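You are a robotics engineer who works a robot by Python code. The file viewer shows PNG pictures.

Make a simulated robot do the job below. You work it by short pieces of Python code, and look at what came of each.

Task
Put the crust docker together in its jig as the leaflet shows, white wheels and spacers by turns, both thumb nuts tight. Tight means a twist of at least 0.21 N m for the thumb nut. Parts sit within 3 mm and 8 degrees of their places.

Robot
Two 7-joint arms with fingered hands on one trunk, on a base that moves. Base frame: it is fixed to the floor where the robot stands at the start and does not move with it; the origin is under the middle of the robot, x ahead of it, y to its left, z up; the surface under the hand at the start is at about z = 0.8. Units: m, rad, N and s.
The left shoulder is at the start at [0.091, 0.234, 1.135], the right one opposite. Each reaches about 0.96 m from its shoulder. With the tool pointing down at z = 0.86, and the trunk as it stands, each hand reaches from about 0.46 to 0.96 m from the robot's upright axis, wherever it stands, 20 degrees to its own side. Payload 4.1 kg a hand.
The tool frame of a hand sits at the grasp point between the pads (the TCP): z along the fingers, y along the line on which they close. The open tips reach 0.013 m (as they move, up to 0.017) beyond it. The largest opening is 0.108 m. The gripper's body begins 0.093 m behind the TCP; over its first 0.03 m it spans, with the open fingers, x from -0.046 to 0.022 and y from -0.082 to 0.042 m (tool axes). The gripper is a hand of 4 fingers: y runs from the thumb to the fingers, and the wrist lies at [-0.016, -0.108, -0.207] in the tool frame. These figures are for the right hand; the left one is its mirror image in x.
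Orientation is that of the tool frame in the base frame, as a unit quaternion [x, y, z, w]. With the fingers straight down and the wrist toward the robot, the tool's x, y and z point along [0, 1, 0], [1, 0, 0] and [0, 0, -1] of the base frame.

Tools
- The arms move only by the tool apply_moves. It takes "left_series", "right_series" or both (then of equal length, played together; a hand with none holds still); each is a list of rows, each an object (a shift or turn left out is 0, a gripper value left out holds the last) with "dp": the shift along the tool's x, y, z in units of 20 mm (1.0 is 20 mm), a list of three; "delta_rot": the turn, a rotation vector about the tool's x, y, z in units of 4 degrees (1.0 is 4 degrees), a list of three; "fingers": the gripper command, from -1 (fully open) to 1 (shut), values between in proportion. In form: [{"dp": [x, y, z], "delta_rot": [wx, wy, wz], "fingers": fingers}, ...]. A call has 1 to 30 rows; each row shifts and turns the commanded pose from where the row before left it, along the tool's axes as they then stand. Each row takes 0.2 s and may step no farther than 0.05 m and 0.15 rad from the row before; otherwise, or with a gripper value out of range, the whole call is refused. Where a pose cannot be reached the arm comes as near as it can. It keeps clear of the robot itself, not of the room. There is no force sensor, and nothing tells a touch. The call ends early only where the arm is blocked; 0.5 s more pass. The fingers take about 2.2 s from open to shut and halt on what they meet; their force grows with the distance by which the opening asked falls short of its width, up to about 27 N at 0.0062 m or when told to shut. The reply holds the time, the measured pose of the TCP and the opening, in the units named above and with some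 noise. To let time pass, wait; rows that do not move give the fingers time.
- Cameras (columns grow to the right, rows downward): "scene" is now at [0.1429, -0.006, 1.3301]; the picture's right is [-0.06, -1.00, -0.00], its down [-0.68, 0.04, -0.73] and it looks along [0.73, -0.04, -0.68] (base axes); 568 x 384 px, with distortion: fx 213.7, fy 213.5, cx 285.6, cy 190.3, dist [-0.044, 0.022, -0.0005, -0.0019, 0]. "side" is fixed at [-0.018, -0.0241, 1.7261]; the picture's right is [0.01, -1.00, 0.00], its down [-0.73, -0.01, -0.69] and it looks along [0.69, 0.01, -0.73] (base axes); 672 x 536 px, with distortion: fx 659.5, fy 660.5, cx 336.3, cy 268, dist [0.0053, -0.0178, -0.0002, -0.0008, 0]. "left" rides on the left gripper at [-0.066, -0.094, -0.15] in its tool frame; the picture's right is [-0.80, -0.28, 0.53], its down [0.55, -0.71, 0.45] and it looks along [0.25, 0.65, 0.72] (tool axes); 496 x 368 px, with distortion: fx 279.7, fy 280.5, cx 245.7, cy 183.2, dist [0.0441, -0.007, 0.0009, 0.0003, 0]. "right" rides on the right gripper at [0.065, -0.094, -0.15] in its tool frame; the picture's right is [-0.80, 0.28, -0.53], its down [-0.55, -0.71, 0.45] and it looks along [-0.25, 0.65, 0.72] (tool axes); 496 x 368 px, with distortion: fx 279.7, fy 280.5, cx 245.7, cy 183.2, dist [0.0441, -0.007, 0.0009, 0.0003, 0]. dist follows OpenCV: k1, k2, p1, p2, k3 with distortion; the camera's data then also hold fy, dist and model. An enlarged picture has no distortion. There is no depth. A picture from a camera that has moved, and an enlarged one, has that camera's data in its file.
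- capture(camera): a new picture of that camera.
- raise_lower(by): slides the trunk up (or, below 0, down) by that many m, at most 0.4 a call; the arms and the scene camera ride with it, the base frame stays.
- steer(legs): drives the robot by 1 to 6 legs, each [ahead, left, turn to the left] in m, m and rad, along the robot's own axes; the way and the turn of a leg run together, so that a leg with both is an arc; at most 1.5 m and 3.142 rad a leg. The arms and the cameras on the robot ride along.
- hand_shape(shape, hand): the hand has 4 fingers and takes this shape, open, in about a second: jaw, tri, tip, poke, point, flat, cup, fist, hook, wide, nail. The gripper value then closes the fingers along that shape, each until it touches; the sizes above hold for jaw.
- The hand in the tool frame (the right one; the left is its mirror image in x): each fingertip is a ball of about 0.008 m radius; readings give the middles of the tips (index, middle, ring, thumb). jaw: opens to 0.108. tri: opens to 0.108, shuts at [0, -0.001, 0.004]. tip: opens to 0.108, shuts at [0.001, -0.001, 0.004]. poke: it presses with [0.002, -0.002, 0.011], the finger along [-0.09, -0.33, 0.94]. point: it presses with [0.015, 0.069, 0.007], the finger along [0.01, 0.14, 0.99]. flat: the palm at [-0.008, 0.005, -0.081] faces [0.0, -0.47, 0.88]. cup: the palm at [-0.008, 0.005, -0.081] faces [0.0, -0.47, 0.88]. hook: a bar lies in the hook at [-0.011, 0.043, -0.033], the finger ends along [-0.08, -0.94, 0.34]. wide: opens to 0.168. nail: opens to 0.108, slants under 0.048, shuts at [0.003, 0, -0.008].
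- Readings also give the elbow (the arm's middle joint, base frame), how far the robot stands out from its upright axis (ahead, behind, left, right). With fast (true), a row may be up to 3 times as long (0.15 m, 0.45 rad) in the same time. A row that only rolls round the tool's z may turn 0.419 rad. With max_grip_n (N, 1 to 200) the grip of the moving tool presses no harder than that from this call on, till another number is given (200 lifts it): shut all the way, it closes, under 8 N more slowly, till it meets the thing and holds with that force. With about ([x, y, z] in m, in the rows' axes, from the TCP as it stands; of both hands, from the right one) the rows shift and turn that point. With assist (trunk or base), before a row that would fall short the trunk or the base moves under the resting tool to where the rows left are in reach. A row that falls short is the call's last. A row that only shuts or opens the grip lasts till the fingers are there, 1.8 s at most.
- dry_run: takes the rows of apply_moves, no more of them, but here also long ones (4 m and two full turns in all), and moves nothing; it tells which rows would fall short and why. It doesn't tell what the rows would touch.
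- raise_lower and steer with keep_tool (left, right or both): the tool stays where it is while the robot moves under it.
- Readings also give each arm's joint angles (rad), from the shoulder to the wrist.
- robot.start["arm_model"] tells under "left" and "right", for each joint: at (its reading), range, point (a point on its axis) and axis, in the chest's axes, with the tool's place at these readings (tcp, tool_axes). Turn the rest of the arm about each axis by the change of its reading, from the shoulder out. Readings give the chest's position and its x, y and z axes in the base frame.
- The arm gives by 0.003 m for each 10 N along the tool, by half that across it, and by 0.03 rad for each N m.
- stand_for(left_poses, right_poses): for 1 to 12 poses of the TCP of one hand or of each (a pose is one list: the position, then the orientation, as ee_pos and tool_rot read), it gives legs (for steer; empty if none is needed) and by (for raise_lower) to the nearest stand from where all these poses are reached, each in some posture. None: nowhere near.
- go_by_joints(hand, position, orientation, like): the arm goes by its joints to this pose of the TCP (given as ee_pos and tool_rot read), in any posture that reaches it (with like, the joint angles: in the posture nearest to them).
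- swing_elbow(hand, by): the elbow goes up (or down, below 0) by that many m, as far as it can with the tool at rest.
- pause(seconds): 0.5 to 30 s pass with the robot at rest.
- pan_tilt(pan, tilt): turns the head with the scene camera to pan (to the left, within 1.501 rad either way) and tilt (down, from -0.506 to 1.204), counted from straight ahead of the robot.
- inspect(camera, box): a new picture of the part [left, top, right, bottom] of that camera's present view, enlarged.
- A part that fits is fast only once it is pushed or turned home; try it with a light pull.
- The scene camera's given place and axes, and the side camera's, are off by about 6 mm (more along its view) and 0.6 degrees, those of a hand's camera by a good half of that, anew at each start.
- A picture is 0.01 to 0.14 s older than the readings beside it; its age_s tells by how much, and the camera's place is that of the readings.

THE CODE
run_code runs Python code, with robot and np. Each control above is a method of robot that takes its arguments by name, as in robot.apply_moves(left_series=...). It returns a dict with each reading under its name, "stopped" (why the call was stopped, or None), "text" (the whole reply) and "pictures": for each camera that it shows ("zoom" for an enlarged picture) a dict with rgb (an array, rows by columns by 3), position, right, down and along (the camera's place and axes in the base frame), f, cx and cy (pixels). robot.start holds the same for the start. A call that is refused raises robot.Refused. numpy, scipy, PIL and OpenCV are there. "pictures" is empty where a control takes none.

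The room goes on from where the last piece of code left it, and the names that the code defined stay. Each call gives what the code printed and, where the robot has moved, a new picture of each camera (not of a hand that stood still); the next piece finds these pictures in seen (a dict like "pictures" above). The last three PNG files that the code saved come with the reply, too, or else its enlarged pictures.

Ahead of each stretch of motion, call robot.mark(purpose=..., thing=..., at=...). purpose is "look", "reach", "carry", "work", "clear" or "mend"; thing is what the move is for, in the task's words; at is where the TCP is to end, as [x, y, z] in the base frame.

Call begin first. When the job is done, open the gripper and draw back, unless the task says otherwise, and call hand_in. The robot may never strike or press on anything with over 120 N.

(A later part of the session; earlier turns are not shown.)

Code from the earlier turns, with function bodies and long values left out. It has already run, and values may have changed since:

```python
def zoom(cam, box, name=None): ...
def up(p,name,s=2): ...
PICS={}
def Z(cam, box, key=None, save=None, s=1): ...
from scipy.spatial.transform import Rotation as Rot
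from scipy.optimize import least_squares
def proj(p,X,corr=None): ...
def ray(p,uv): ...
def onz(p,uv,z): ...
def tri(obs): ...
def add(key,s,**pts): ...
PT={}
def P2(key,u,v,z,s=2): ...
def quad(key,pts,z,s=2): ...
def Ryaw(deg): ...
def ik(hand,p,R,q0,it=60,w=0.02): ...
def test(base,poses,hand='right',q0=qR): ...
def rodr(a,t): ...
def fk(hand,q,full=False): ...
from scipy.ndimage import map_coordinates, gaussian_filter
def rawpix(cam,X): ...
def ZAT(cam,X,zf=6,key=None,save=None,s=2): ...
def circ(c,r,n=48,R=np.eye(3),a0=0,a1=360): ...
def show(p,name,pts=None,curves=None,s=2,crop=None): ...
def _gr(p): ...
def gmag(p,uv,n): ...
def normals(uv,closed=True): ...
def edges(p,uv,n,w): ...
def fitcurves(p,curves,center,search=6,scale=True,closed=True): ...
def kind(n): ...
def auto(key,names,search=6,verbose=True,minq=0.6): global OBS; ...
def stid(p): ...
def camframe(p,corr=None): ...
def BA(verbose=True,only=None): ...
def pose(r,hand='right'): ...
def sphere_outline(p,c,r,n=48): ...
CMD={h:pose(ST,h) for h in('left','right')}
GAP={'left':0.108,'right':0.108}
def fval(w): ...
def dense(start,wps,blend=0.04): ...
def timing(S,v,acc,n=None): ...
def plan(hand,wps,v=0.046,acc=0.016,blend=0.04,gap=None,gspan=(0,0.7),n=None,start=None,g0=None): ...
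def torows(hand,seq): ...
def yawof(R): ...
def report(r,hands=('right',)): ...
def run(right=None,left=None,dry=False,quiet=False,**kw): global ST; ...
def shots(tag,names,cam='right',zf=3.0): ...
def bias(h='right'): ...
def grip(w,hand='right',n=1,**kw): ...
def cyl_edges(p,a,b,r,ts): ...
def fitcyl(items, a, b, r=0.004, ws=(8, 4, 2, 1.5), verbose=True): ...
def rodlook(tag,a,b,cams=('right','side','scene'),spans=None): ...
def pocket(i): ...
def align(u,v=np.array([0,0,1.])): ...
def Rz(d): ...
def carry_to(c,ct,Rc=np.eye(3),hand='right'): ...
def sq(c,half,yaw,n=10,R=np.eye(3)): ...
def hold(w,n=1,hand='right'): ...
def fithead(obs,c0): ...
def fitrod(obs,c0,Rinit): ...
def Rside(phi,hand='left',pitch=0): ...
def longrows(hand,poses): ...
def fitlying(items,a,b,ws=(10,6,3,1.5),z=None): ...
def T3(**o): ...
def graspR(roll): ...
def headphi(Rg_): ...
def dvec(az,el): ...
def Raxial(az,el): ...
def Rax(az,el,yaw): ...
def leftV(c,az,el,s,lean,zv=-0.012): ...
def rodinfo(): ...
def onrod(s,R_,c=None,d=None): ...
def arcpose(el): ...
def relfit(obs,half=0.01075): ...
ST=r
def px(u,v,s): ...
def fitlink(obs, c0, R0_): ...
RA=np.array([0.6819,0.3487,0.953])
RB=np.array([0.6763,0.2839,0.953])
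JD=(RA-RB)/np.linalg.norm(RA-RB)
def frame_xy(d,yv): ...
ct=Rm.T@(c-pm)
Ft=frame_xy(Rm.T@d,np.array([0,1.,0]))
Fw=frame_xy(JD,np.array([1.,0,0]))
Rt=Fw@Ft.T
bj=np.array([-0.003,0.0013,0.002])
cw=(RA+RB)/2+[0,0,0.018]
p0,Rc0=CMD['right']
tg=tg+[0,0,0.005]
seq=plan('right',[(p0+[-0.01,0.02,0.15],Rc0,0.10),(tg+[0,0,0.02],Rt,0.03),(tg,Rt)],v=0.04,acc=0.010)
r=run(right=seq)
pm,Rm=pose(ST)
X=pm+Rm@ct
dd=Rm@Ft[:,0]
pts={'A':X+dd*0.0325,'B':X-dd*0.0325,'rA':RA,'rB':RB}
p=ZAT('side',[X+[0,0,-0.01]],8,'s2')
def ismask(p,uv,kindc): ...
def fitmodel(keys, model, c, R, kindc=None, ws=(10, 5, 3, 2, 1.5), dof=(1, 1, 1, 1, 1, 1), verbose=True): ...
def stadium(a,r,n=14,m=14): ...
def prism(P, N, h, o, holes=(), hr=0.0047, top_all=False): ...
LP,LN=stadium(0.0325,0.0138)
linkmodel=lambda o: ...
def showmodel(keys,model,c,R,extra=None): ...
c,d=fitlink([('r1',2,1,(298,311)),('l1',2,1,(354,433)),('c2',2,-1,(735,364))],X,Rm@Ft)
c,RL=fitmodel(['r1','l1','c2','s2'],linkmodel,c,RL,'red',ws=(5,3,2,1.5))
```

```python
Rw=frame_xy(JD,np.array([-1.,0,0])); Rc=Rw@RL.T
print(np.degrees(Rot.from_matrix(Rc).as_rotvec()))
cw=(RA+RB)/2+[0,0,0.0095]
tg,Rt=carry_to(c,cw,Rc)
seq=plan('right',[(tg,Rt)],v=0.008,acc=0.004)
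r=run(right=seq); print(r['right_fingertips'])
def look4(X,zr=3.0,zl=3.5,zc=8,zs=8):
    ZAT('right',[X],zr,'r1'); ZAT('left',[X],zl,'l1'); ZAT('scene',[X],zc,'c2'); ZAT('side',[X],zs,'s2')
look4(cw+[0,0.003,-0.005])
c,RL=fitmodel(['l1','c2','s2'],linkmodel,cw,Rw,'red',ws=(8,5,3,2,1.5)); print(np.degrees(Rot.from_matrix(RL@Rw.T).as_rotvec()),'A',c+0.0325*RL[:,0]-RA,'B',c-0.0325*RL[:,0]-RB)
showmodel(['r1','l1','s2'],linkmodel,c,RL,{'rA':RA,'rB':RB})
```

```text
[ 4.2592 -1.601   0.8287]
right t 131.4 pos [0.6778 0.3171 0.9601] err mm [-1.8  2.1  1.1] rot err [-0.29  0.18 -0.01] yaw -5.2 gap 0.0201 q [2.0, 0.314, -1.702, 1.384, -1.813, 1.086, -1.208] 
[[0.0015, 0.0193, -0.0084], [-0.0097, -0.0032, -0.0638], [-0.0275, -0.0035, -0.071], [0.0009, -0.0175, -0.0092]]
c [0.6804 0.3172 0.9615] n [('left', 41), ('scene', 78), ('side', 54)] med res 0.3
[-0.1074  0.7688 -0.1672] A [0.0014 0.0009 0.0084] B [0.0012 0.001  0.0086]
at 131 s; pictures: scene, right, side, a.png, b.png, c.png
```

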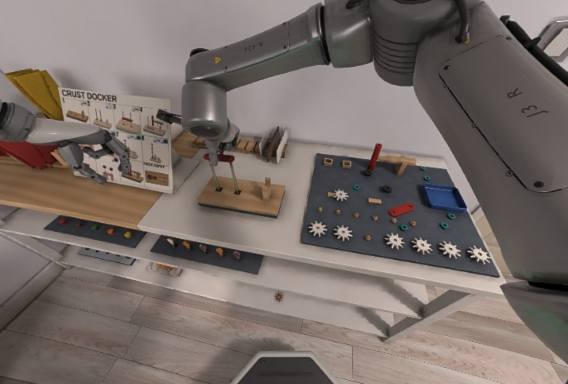

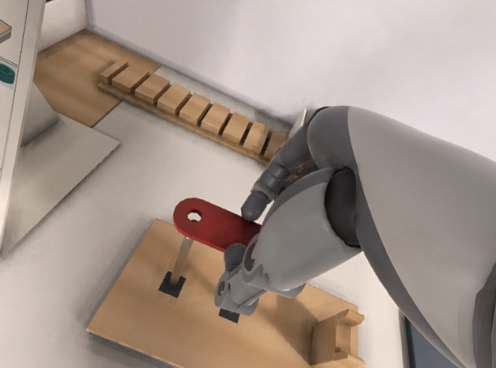

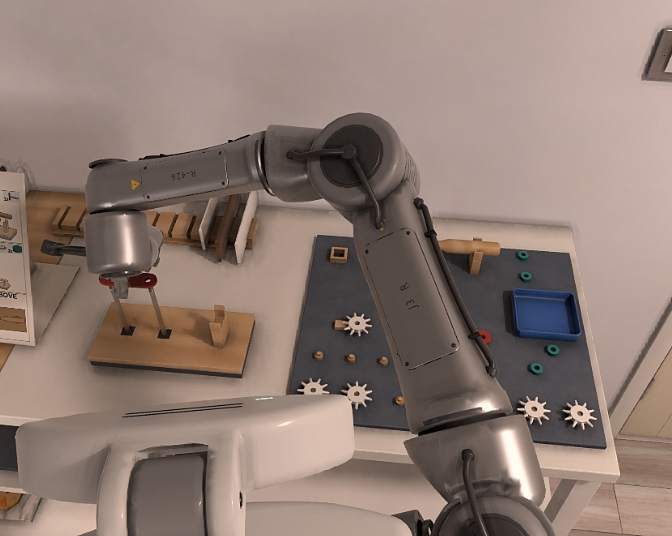

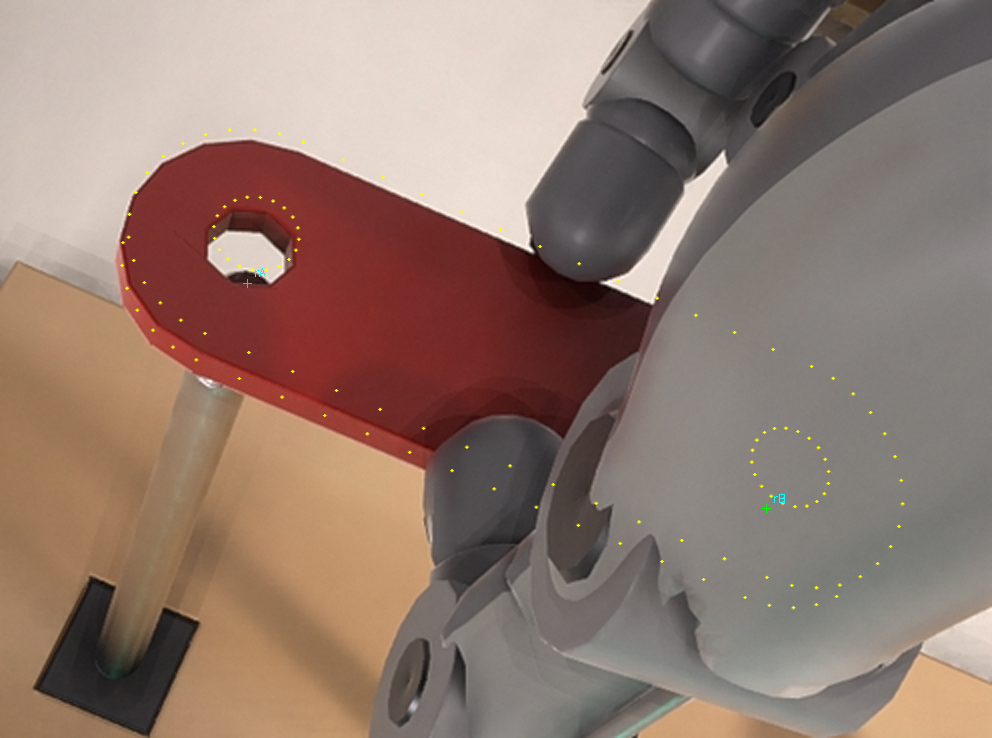

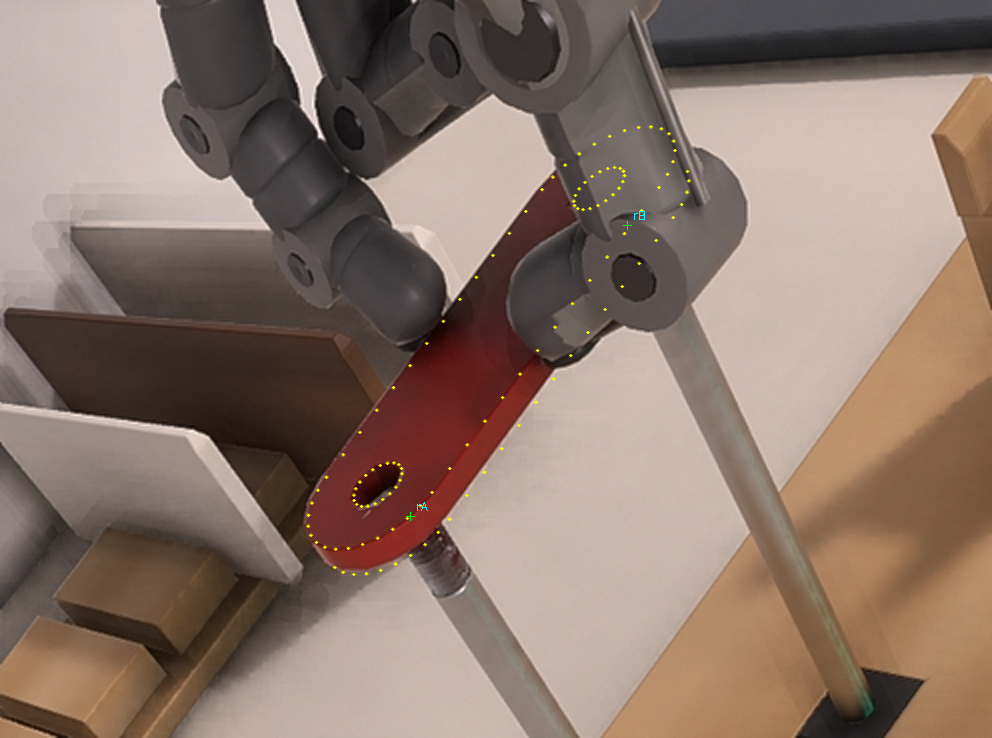

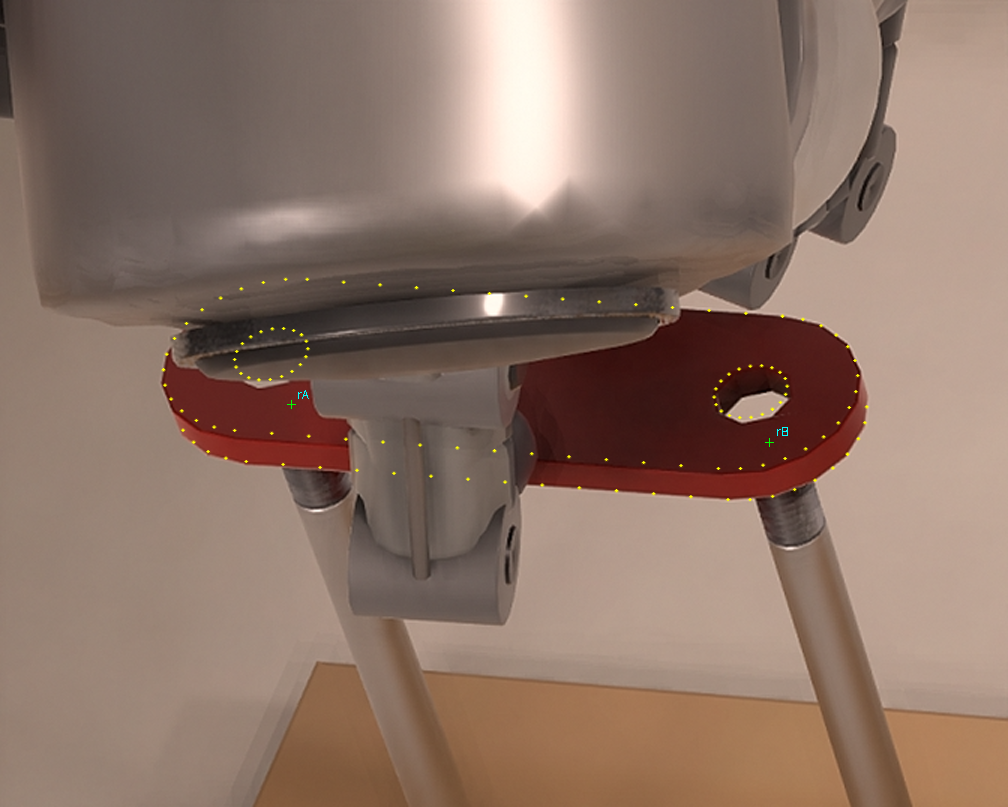

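```python
p0,Rc0=CMD['right']; q=p0+[-0.0012,-0.001,0]
seq=[(q+[0,0,-d],Rc0,0.0) for d in(0,0.001,0.003,0.0055,0.008)]
r=run(right=seq); print(r['right_fingertips'])
cw=(RA+RB)/2+[0,0,0.0005]
look4(cw+[0,0.003,-0.005])
c,RL=fitmodel(['l1','c2','s2'],linkmodel,cw,Rw,'red',ws=(8,5,3,2,1.5)); print(np.degrees(Rot.from_matrix(RL@Rw.T).as_rotvec()),'A',c+0.0325*RL[:,0]-RA,'B',c-0.0325*RL[:,0]-RB)
showmodel(['r1','l1','s2'],linkmodel,c,RL,{'rA':RA,'rB':RB})
```

```text
right t 132.9 pos [0.6757 0.3149 0.9537] err mm [-2.7  0.9  2.7] rot err [-0.3   0.2  -0.09] yaw -5.3 gap 0.0197 q [1.993, 0.309, -1.709, 1.393, -1.827, 1.08, -1.19] 
[[0.0015, 0.0193, -0.0084], [-0.0097, -0.0032, -0.0638], [-0.0275, -0.0035, -0.071], [0.0006, -0.0177, -0.0082]]
c [0.679  0.316  0.9528] n [('left', 52), ('scene', 84), ('side', 56)] med res 0.33
[-0.3699 -0.5037  0.6077] A [-0.0004 -0.0003 -0.0003] B [ 0.0003 -0.0003  0.    ]
at 133 s; pictures: scene, right, side, a.png, b.png, c.png
```

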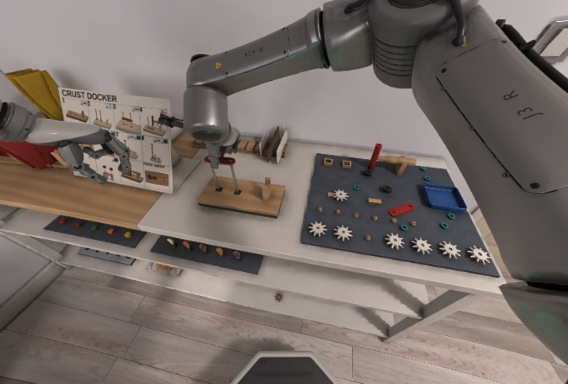

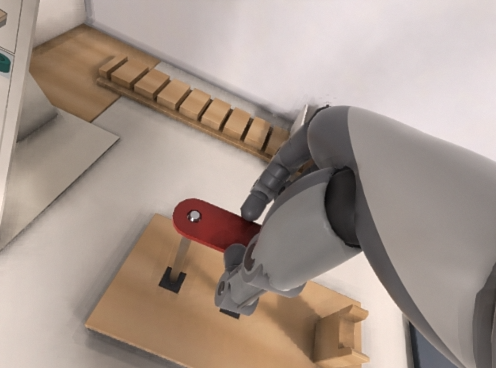

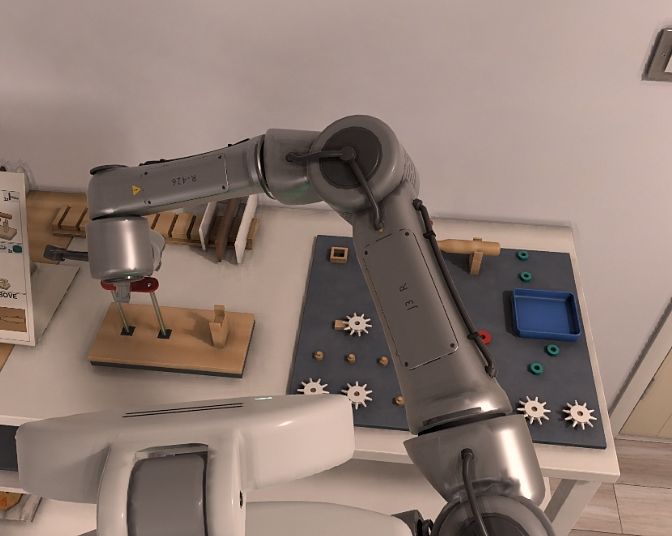

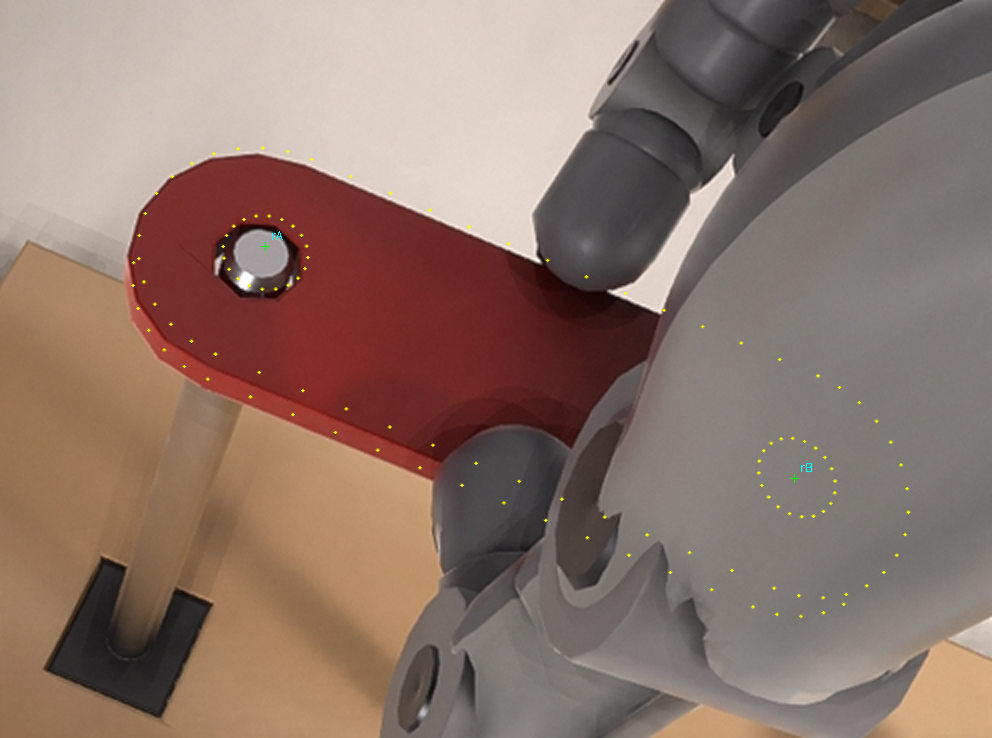

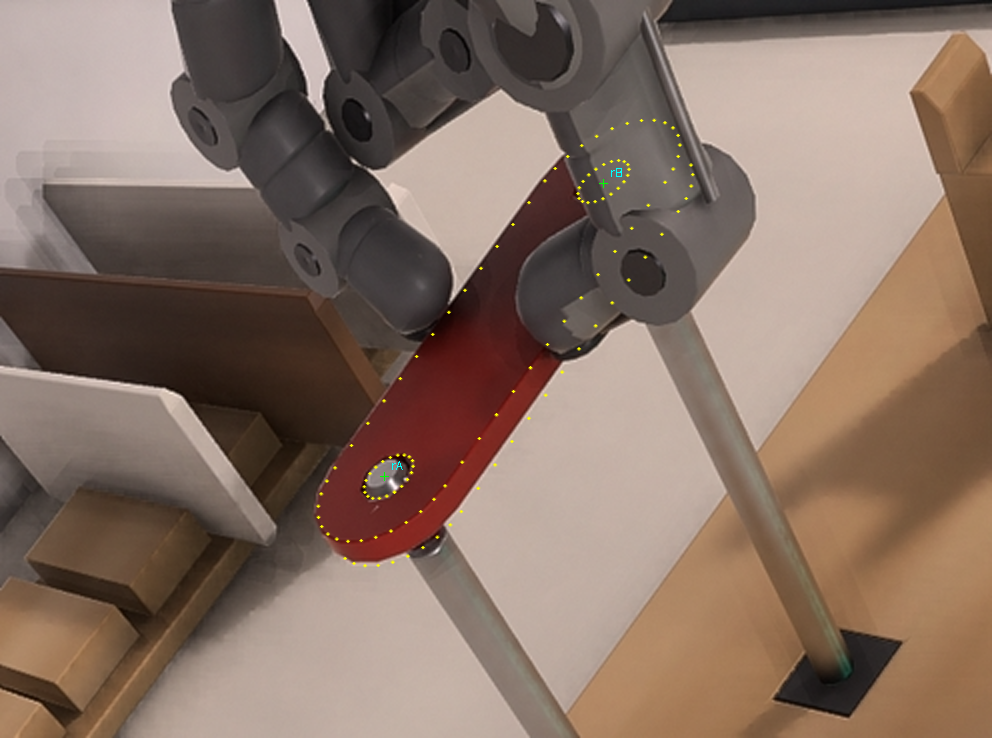

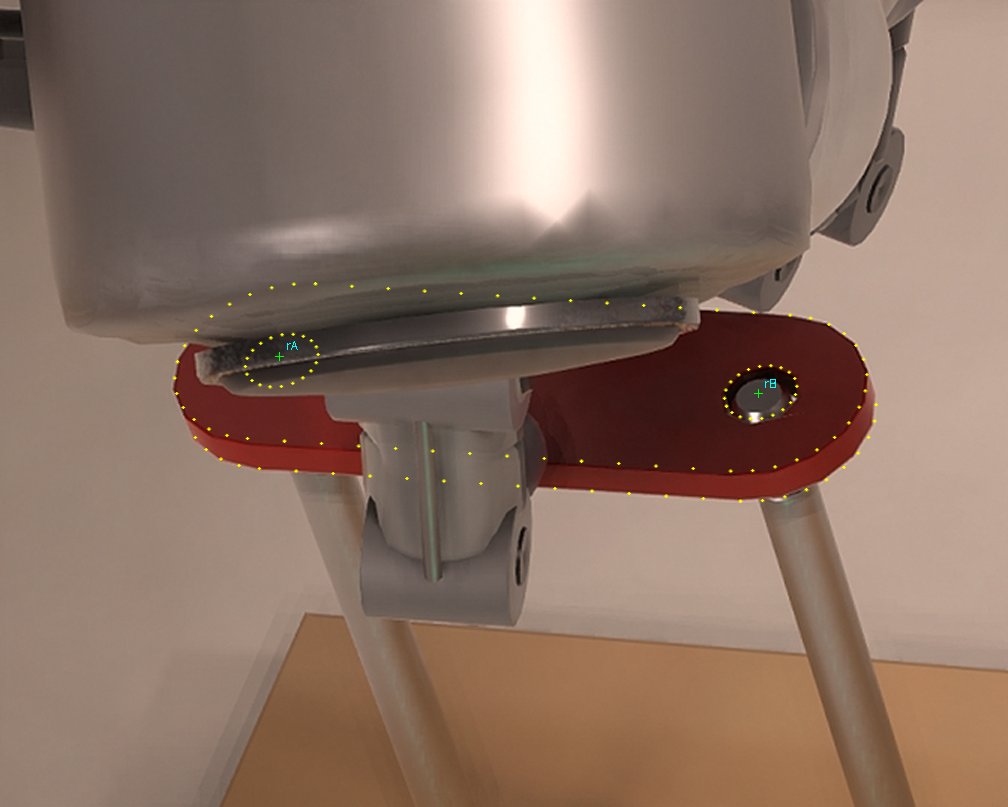

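```python
p0,Rc0=CMD['right']
seq=[(p0+[0,0,-d],Rc0,0.0) for d in(0.003,0.008,0.014,0.018,0.019)]
r=run(right=seq); print(r['right_fingertips'])
ZAT('scene',[cw+[0,0,-0.005]],8,'c2'); show(PICS['c2'],'a.png')
robot.mark(purpose='clear',thing='first link',at=[float(a) for a in CMD['right'][0]])
r=grip(0.044)
ZAT('scene',[cw+[0,0,-0.06]],5,'c2'); show(PICS['c2'],'b.png')
ZAT('left',[cw+[0,0,-0.06]],2,'l1'); show(PICS['l1'],'c.png')
```

```text
right t 134.5 pos [0.6763 0.3152 0.9328] err mm [-2.1  1.2  0.8] rot err [-0.38  0.12 -0.1 ] yaw -5.3 gap 0.0208 q [1.97, 0.291, -1.724, 1.393, -1.857, 1.068, -1.162] 
[[0.0019, 0.0177, -0.0074], [-0.0097, -0.0032, -0.0638], [-0.0275, -0.0035, -0.071], [0.0018, -0.0176, -0.0093]]
right t 136.0 pos [0.6765 0.3152 0.933 ] err mm [-1.9  1.2  1. ] rot err [-0.38  0.12 -0.1 ] yaw -5.3 gap 0.0435 q [1.97, 0.291, -1.724, 1.393, -1.855, 1.068, -1.164] 
[[-0.0001, 0.0308, -0.0077], [-0.009, -0.004, -0.0512], [-0.0269, -0.0069, -0.0597], [-0.0004, -0.0301, -0.0082]]
at 136 s; pictures: scene, right, side, a.png, b.png, c.png
```

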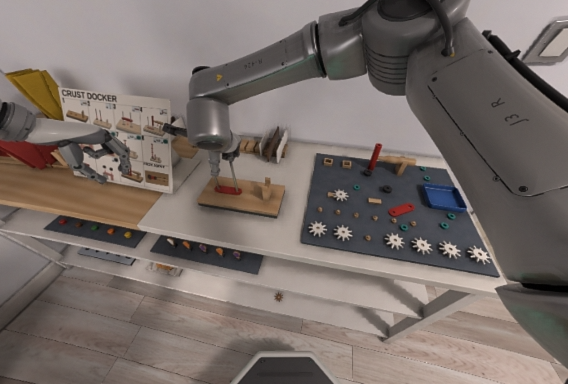

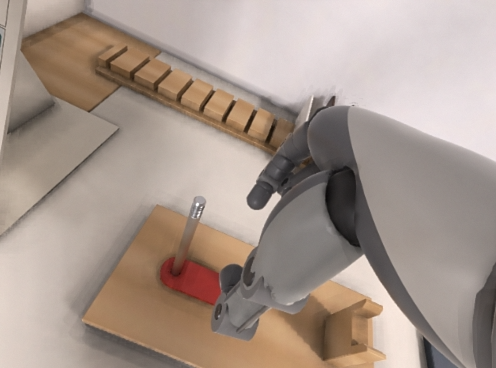

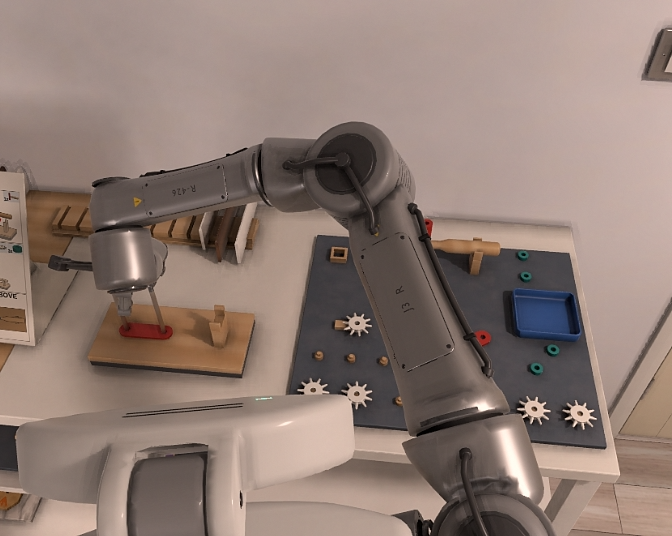

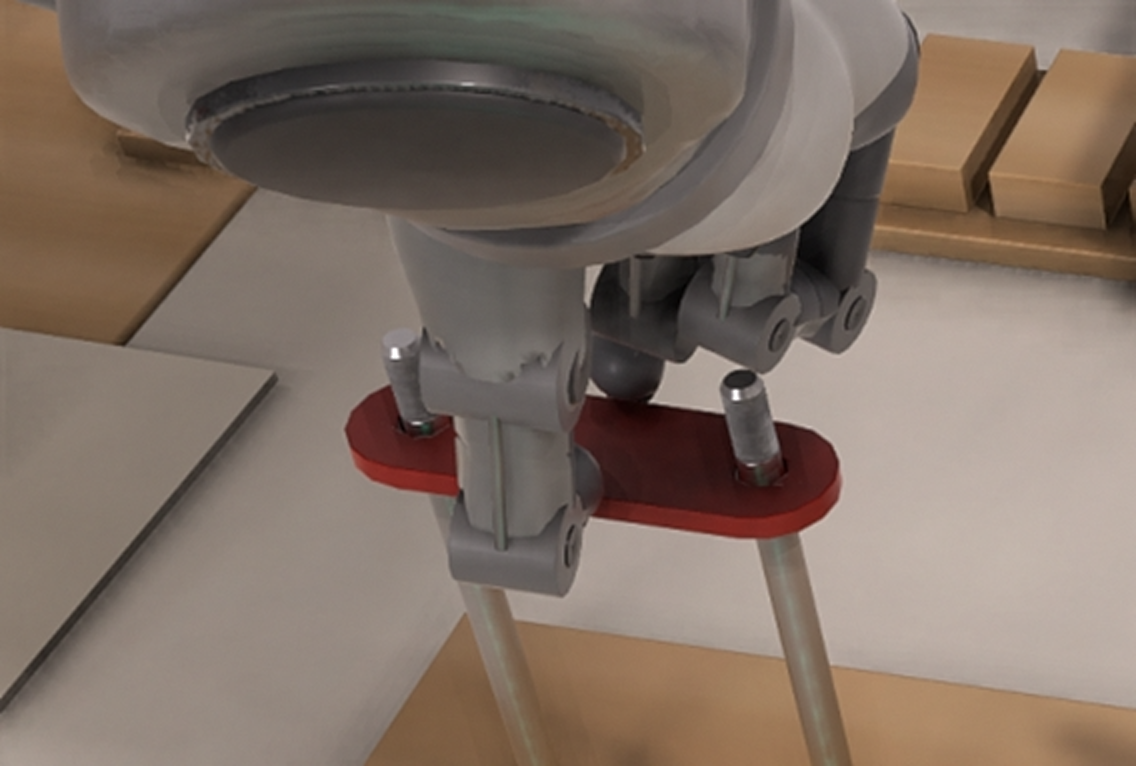

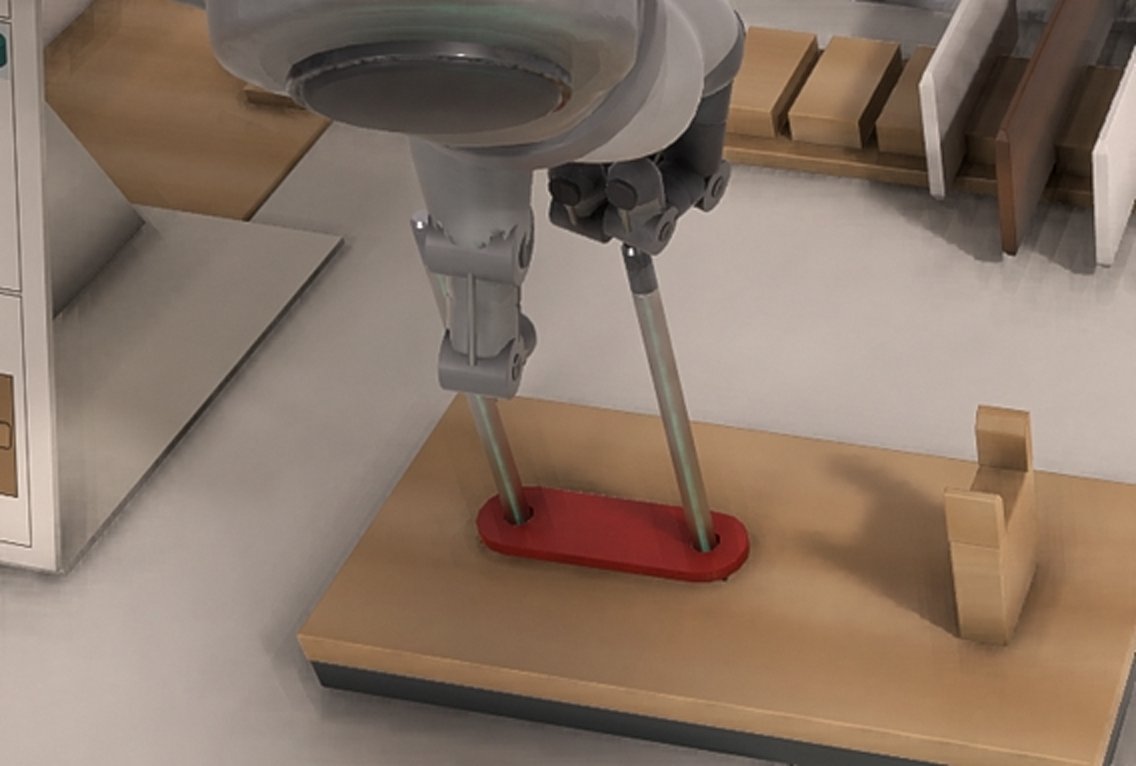

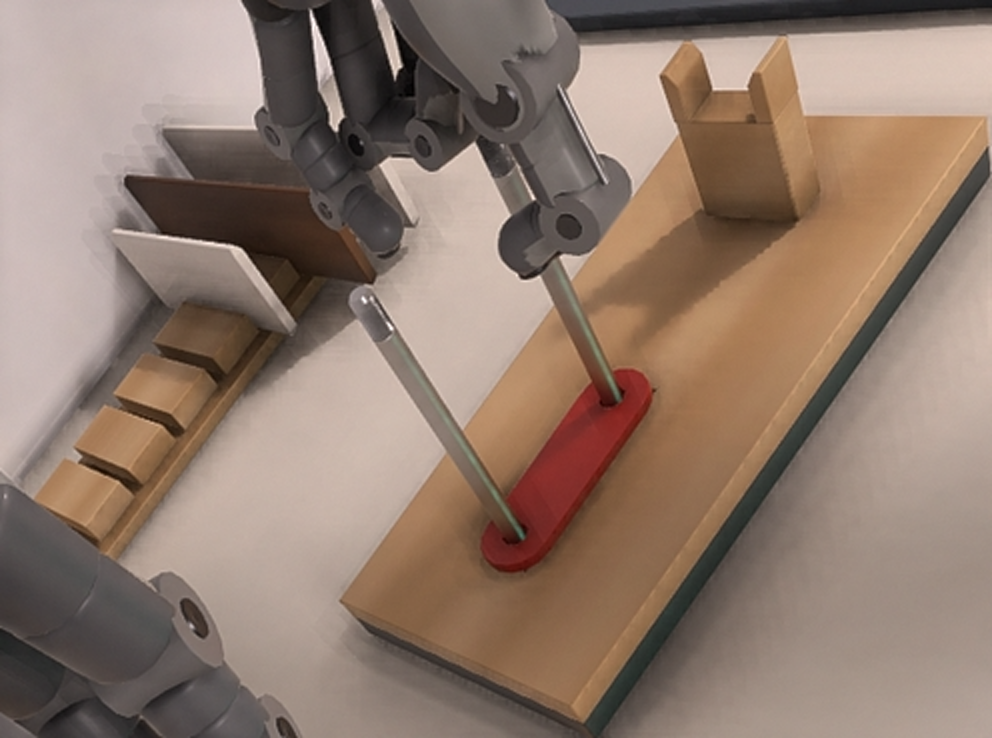

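```python
Hc=np.array([0.862,-0.23,0.87])
ZAT('scene',[Hc],7,'hc'); show(PICS['hc'],'a.png',{'tube':PT['tube']})
ZAT('side',[Hc],5,'hs'); show(PICS['hs'],'b.png',{'tube':PT['tube']},s=1.5)
print([ (k,p['cam']) for k,p in PICS.items()])
```

```text
[('r0a', 'right'), ('r0b', 'right'), ('r0c', 'right'), ('l0a', 'left'), ('l0b', 'left'), ('l0c', 'left'), ('z1', 'side'), ('z2', 'side'), ('z3', 'side'), ('z4', 'side'), ('z5', 'side'), ('sj1', 'side'), ('sh1', 'side'), ('sw7', 'side'), ('r0w7', 'right'), ('l0w7', 'left'), ('sc_full1', 'scene'), ('sd_left', 'side'), ('sc_jig1', 'scene'), ('r1a', 'right'), ('r1b', 'right'), ('l1a', 'left'), ('r1c', 'right'), ('c1a', 'scene'), ('c1b', 'scene'), ('c1c', 'scene'), ('s1a', 'side'), ('s1b', 'side'), ('s1c', 'side'), ('s1d', 'side'), ('rf1', 'right'), ('rf2', 'right'), ('cf2', 'scene'), ('r2a', 'right'), ('l2a', 'left'), ('r2b', 'right'), ('sf2', 'side'), ('rf3', 'right'), ('r3a', 'right'), ('s3a', 'side'), ('r3b', 'right'), ('r4a', 'right'), ('s4a', 'side'), ('r4b', 'right'), ('c4b', 'scene'), ('s4b', 'side'), ('k5_right', 'right'), ('k5_side', 'side'), ('k5_scene', 'scene'), ('k6_right', 'right'), ('k6_side', 'side'), ('k6_scene', 'scene'), ('k7_right', 'right'), ('k7_side', 'side'), ('k7_scene', 'scene'), ('r8a', 'right'), ('r9a', 'right'), ('s9a', 'side'), ('k10_right', 'right'), ('k10_side', 'side'), ('k10_scene', 'scene'), ('k11_right', 'right'), ('k11_left', 'left'), ('k11_scene', 'scene'), ('k11_side', 'side'), ('k12_right', 'right'), ('k12_left', 'left'), ('k12_side', 'side'), ('k13_right', 'right'), ('k13_left', 'left'), ('r14a', 'right'), ('s14a', 'side'), ('k16_right', 'right'), ('k16_side', 'side'), ('k16_scene', 'scene'), ('k15_right', 'right'), ('k15_left', 'left'), ('k15_side', 'side'), ('k17_right', 'right'), ('k17_left',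 'left'), ('k17_side', 'side'), ('k18_right', 'right'), ('k18_left', 'left'), ('k19_right', 'right'), ('k19_left', 'left'), ('k19_side', 'side'), ('k20_left', 'left'), ('k20_scene', 'scene'), ('k20_side', 'side'), ('k21_left', 'left'), ('k21_scene', 'scene'), ('k21_side', 'side'), ('k22_left', 'left'), ('k23_left', 'left'), ('k23_side', 'side'), ('k24_side', 'side'), ('k24_left', 'left'), ('k24_scene', 'scene'), ('k24_right', 'right'), ('k24s2', 'side'), ('k24l2', 'left'), ('k24c2', 'scene'), ('k25_left', 'left'), ('k25_side', 'side'), ('k26_left', 'left'), ('k26_side', 'side'), ('k27_side', 'side'), ('k28_left', 'left'), ('k28_scene', 'scene'), ('k28_side', 'side'), ('k29_left', 'left'), ('k29_scene', 'scene'), ('k30_left', 'left'), ('k30_scene', 'scene'), ('k30_side', 'side'), ('k30_left2', 'left'), ('k32_left', 'left'), ('k32_side', 'side'), ('k32_scene', 'scene'), ('k33_left', 'left'), ('k33_right', 'right'), ('k33_scene', 'scene'), ('k34_right', 'right'), ('k34_left', 'left'), ('k35_right', 'right'), ('k35_left', 'left'), ('k36_right', 'right'), ('k36_left', 'left'), ('l0', 'left'), ('s0', 'side'), ('r0', 'right'), ('r1', 'right'), ('c1', 'scene'), ('l1', 'left'), ('s1', 'side'), ('l2', 'left'), ('c2', 'scene'), ('k_left', 'left'), ('k_side', 'side'), ('k_scene', 'scene'), ('s2', 'side'), ('hc', 'scene'), ('hs', 'side')]
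at 136 s; pictures: a.png, b.png
```

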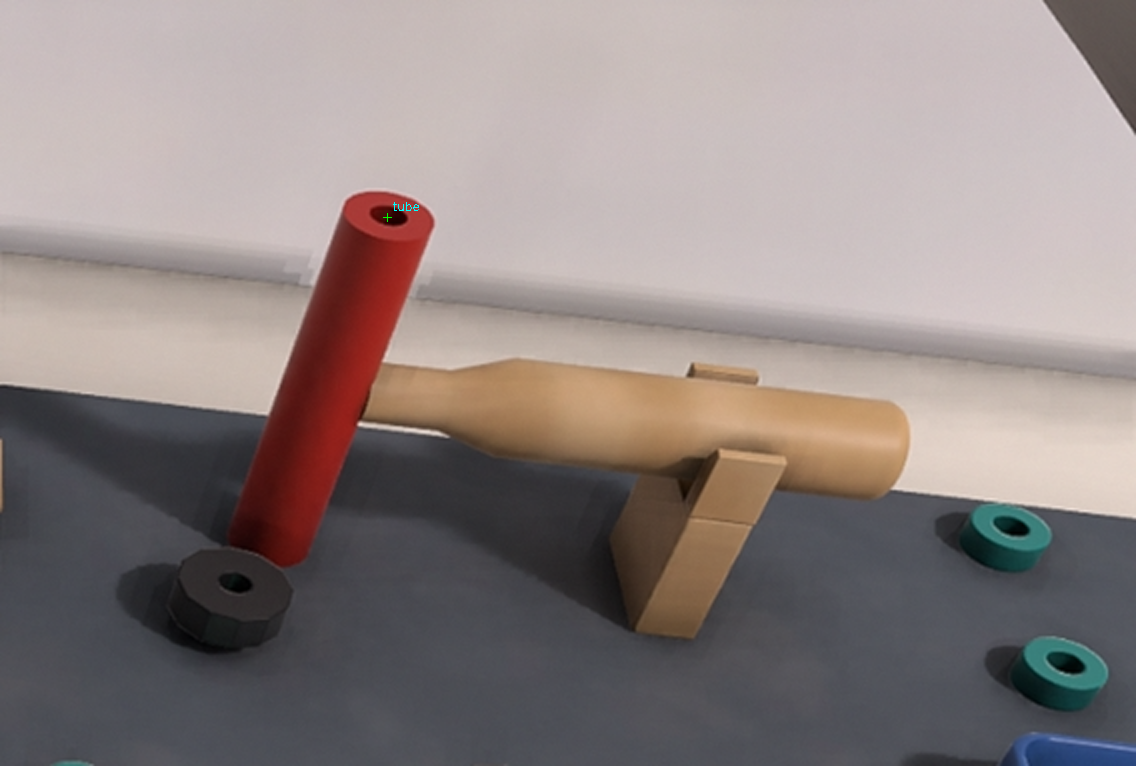

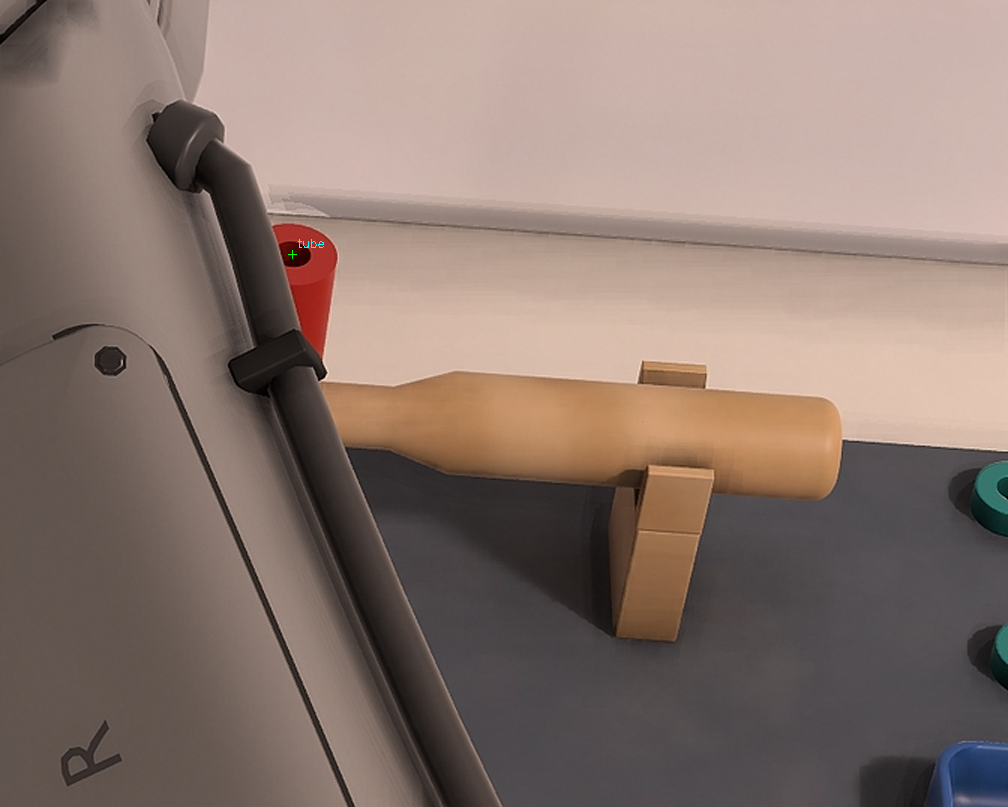

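```python
T=PT['tube']
def raypt(key,u,v,s):
    p=PICS[key]; o,R=camframe(p); q=px(u,v,s); d=R@np.array([(q[0]-p['cx'])/p['f'],(q[1]-p['cy'])/p['f'],1]); return o,d/np.linalg.norm(d)
sil=[('hc',2,[(560,361),(680,374),(800,390),(880,399)],[(520,457),(620,469),(800,492),(865,498)]),('hs',1.5,[(470,372),(600,381),(720,390),(815,397)],[(470,475),(600,485),(730,494),(805,499)])]
def f(x):
    a=np.array([T[0],T[1],x[0]]); d=dvec(x[1],0); r=[]
    for k,s,up_,lo in sil:
        for sg,L in((1,up_),(-1,lo)):
            for uv in L:
                o,v=raypt(k,*uv,s); n=np.cross(v,d); n/=np.linalg.norm(n); n*=np.sign(n[2]); r.append(((o-a)@n-sg*x[2])*1000)
    return r
s=least_squares(f,[0.862,-95,0.013],x_scale=[1e-3,1,1e-3]); print(s.x,np.round(s.fun,1))
HZ,HAZ,HR=s.x; Ha=np.array([T[0],T[1],HZ]); Hd=dvec(HAZ,0)
def along(k,u,v,s):
    o,w=raypt(k,u,v,s); x=np.linalg.lstsq(np.stack([Hd,-w],1),o-Ha,rcond=None)[0]; return round(x[0]*1000,1)
print('neck end',along('hc',448,400,2),along('hs',392,418,1.5),'cone end',along('hc',507,406,2),along('hs',452,422,1.5),'end',along('hc',898,450,2),along('hs',836,450,1.5))
for uv in[(717,450),(786,456),(693,363),(757,368)]: print(P2('hc',*uv,0.8685))
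print('top',P2('hc',389,215,0.9155))
pts={str(i):Ha+Hd*i/1000 for i in(45,55,65,90,110)}
for k,nm,sc in(('hc','a.png',2),('hs','b.png',1.5)): show(PICS[k],nm,pts,[circ([T[0],T[1],0.8085],0.011),circ(T,0.011)],s=sc)
```

```text
[  0.864  -95.5018   0.0128] [ 0.2  0.5  0.1  0.2  0.2  0.3  0.1  0.7 -0.5 -0.3 -0.2 -0.1 -0.6 -0.5 -0.2  0. ]
neck end 30.9 30.1 cone end 45.5 45.0 end 140.5 139.6
[ 0.8427 -0.2645  0.8685]
[ 0.8422 -0.2812  0.8685]
[ 0.88   -0.2681  0.8685]
[ 0.8797 -0.2841  0.8685]
top [ 0.8671 -0.1739  0.9155]
at 136 s; pictures: a.png, b.png
```

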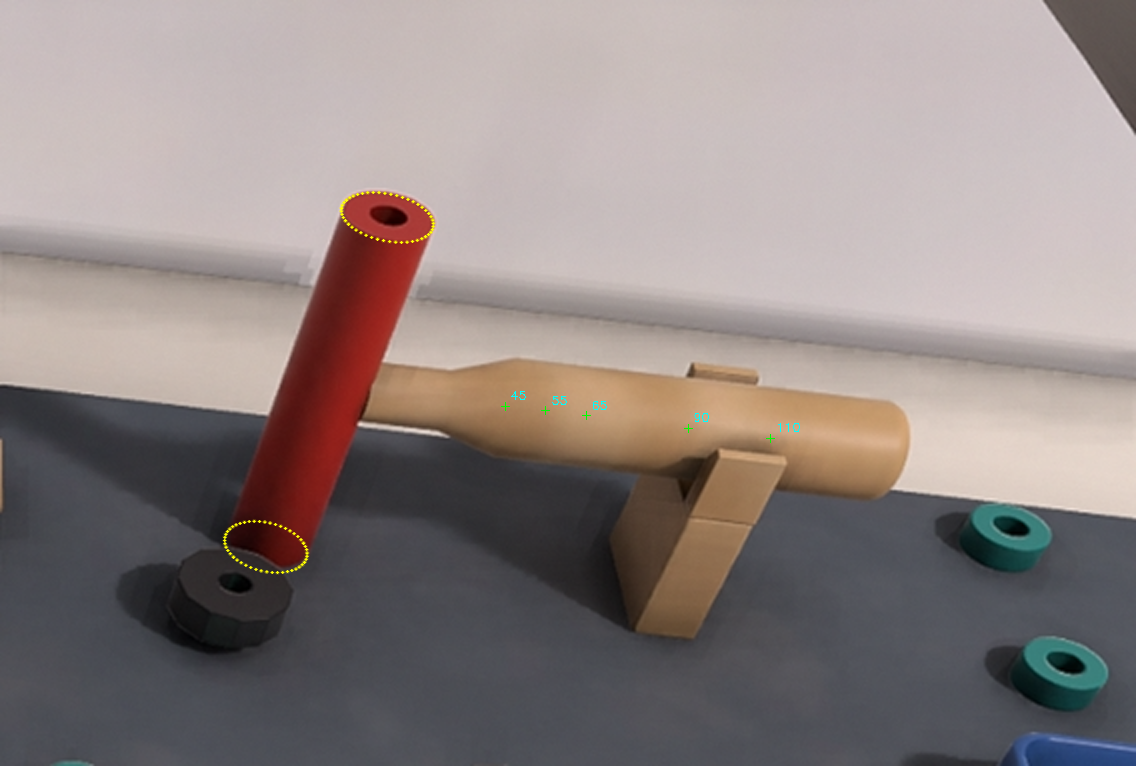

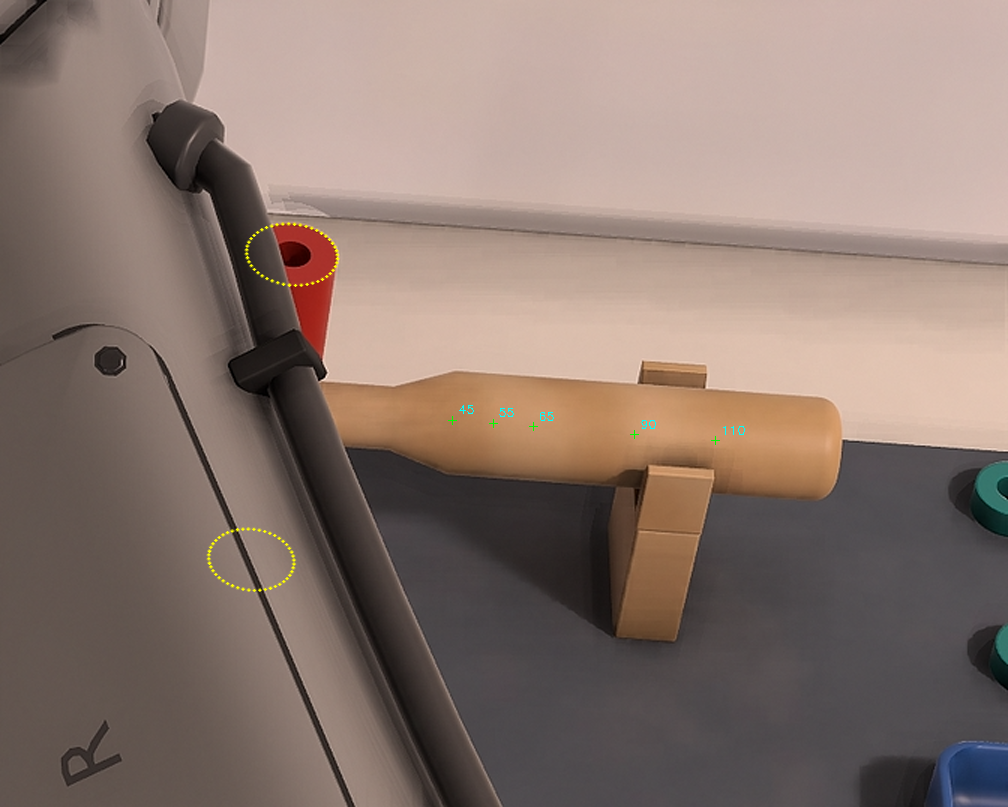

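```python
HY=HAZ+90; G=Ha+Hd*0.058; print(G,HY)
bb=np.array([-0.003,0.001,0.0016])
p0,Rc0=CMD['right']
pre=G*[1,1,0]+[0,0,0.935]-bb
seq=plan('right',[(p0+[0,0,0.075],Rc0,0.04),(pre+[0,0,0.07],HY,0.06),(pre,HY)])
r=robot.dry_run(right_series=longrows('right',[(pre,Ryaw(HY),0.04),(G-bb,Ryaw(HY),0.04),(G-bb+[0,0,0.17],Ryaw(HY),0.04),(RB+Hd*0.058+[0,0,0.075],Ryaw(HY),0.04),(RB+Hd*0.058+[0,0,-0.07],Ryaw(HY),0.04)])) if 0 else None
r=run(right=seq+plan('right',[(G-bb,HY)],start=(pre,Ryaw(HY))),dry=True)
```

```text
[ 0.8606 -0.2309  0.864 ] -5.5018035796834255
23 rows: every row is in reach
right fingertips at the last pose, as now bent (base frame): [[0.89, -0.234, 0.872], [0.855, -0.239, 0.915], [0.851, -0.257, 0.924], [0.83, -0.229, 0.872]]
at 136 s; pictures: scene, side
```

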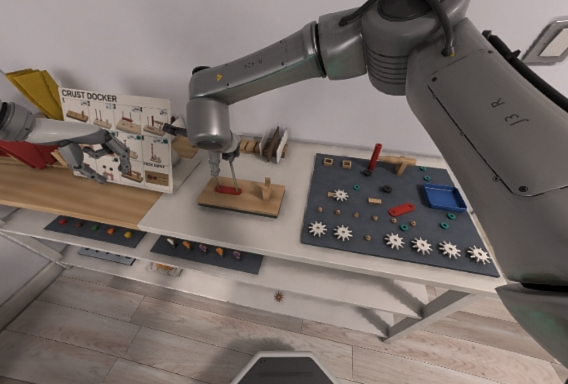

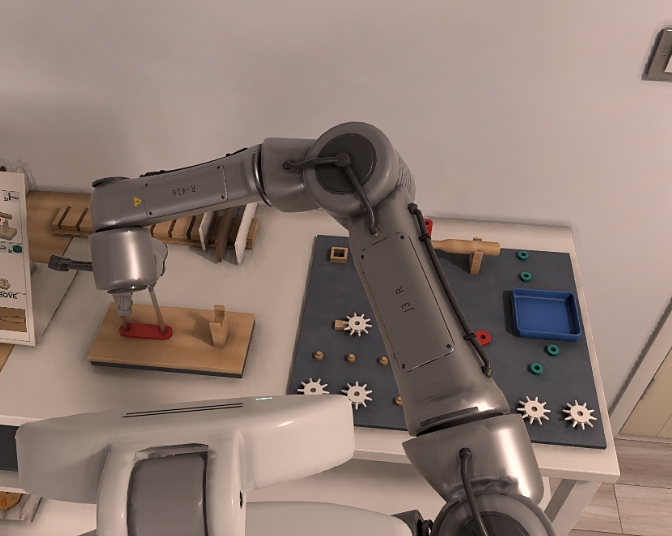

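```python
robot.mark(purpose='reach',thing='handle',at=[float(a) for a in G])
r=run(right=seq)
r=robot.hand_shape(shape='tri',hand='right'); ST=r; GAP['right']=0.108; print(r['right_fingertips']); report(r)
r=robot.dry_run(right_series=longrows('right',[(G-bb,HY),(G-bb+[0,0,0.16],HY),(RB+Hd*0.058+[0,0,0.07],HY),(RB+Hd*0.058+[0,0,-0.07],HY)])); print(r['text'])
pts={str(i):Ha+Hd*i/1000 for i in(45,55,65,90,110)}; pts['T']=T
p=ZAT('right',[Ha+Hd*0.02+[0,0,0.01]],1.6,'r1'); show(p,'a.png',pts,cyl_edges(p,Ha+Hd*0.045,Ha+Hd*0.135,0.013,np.linspace(0,1,20))+[circ(T,0.011),circ(T*[1,1,0]+[0,0,0.8115],0.011)])
```

```text
right t 140.7 pos [ 0.8599 -0.2303  0.9358] err mm [-3.7  1.6  2.4] rot err [-0.15  0.17 -0.25] yaw -5.8 gap 0.0443 q [1.696, 1.234, -1.859, 1.356, -1.641, 0.784, -2.334] 
[[0.0093, 0.0605, 0.0043], [-0.0092, 0.0537, 0.0037], [-0.0267, -0.0077, -0.0603], [-0.0069, -0.0589, 0.0014]]
right t 141.6 pos [ 0.86   -0.23    0.9359] err mm [-3.6  1.9  2.5] rot err [-0.15  0.17 -0.25] yaw -5.8 gap 0.0977 q [1.696, 1.232, -1.859, 1.356, -1.639, 0.784, -2.334] 
every row is in reach
right fingertips at the last pose, as now bent (base frame): [[0.731, 0.231, 0.881], [0.728, 0.213, 0.881], [0.657, 0.201, 0.945], [0.607, 0.226, 0.883]]
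at 142 s; pictures: scene, right, side, a.png
```

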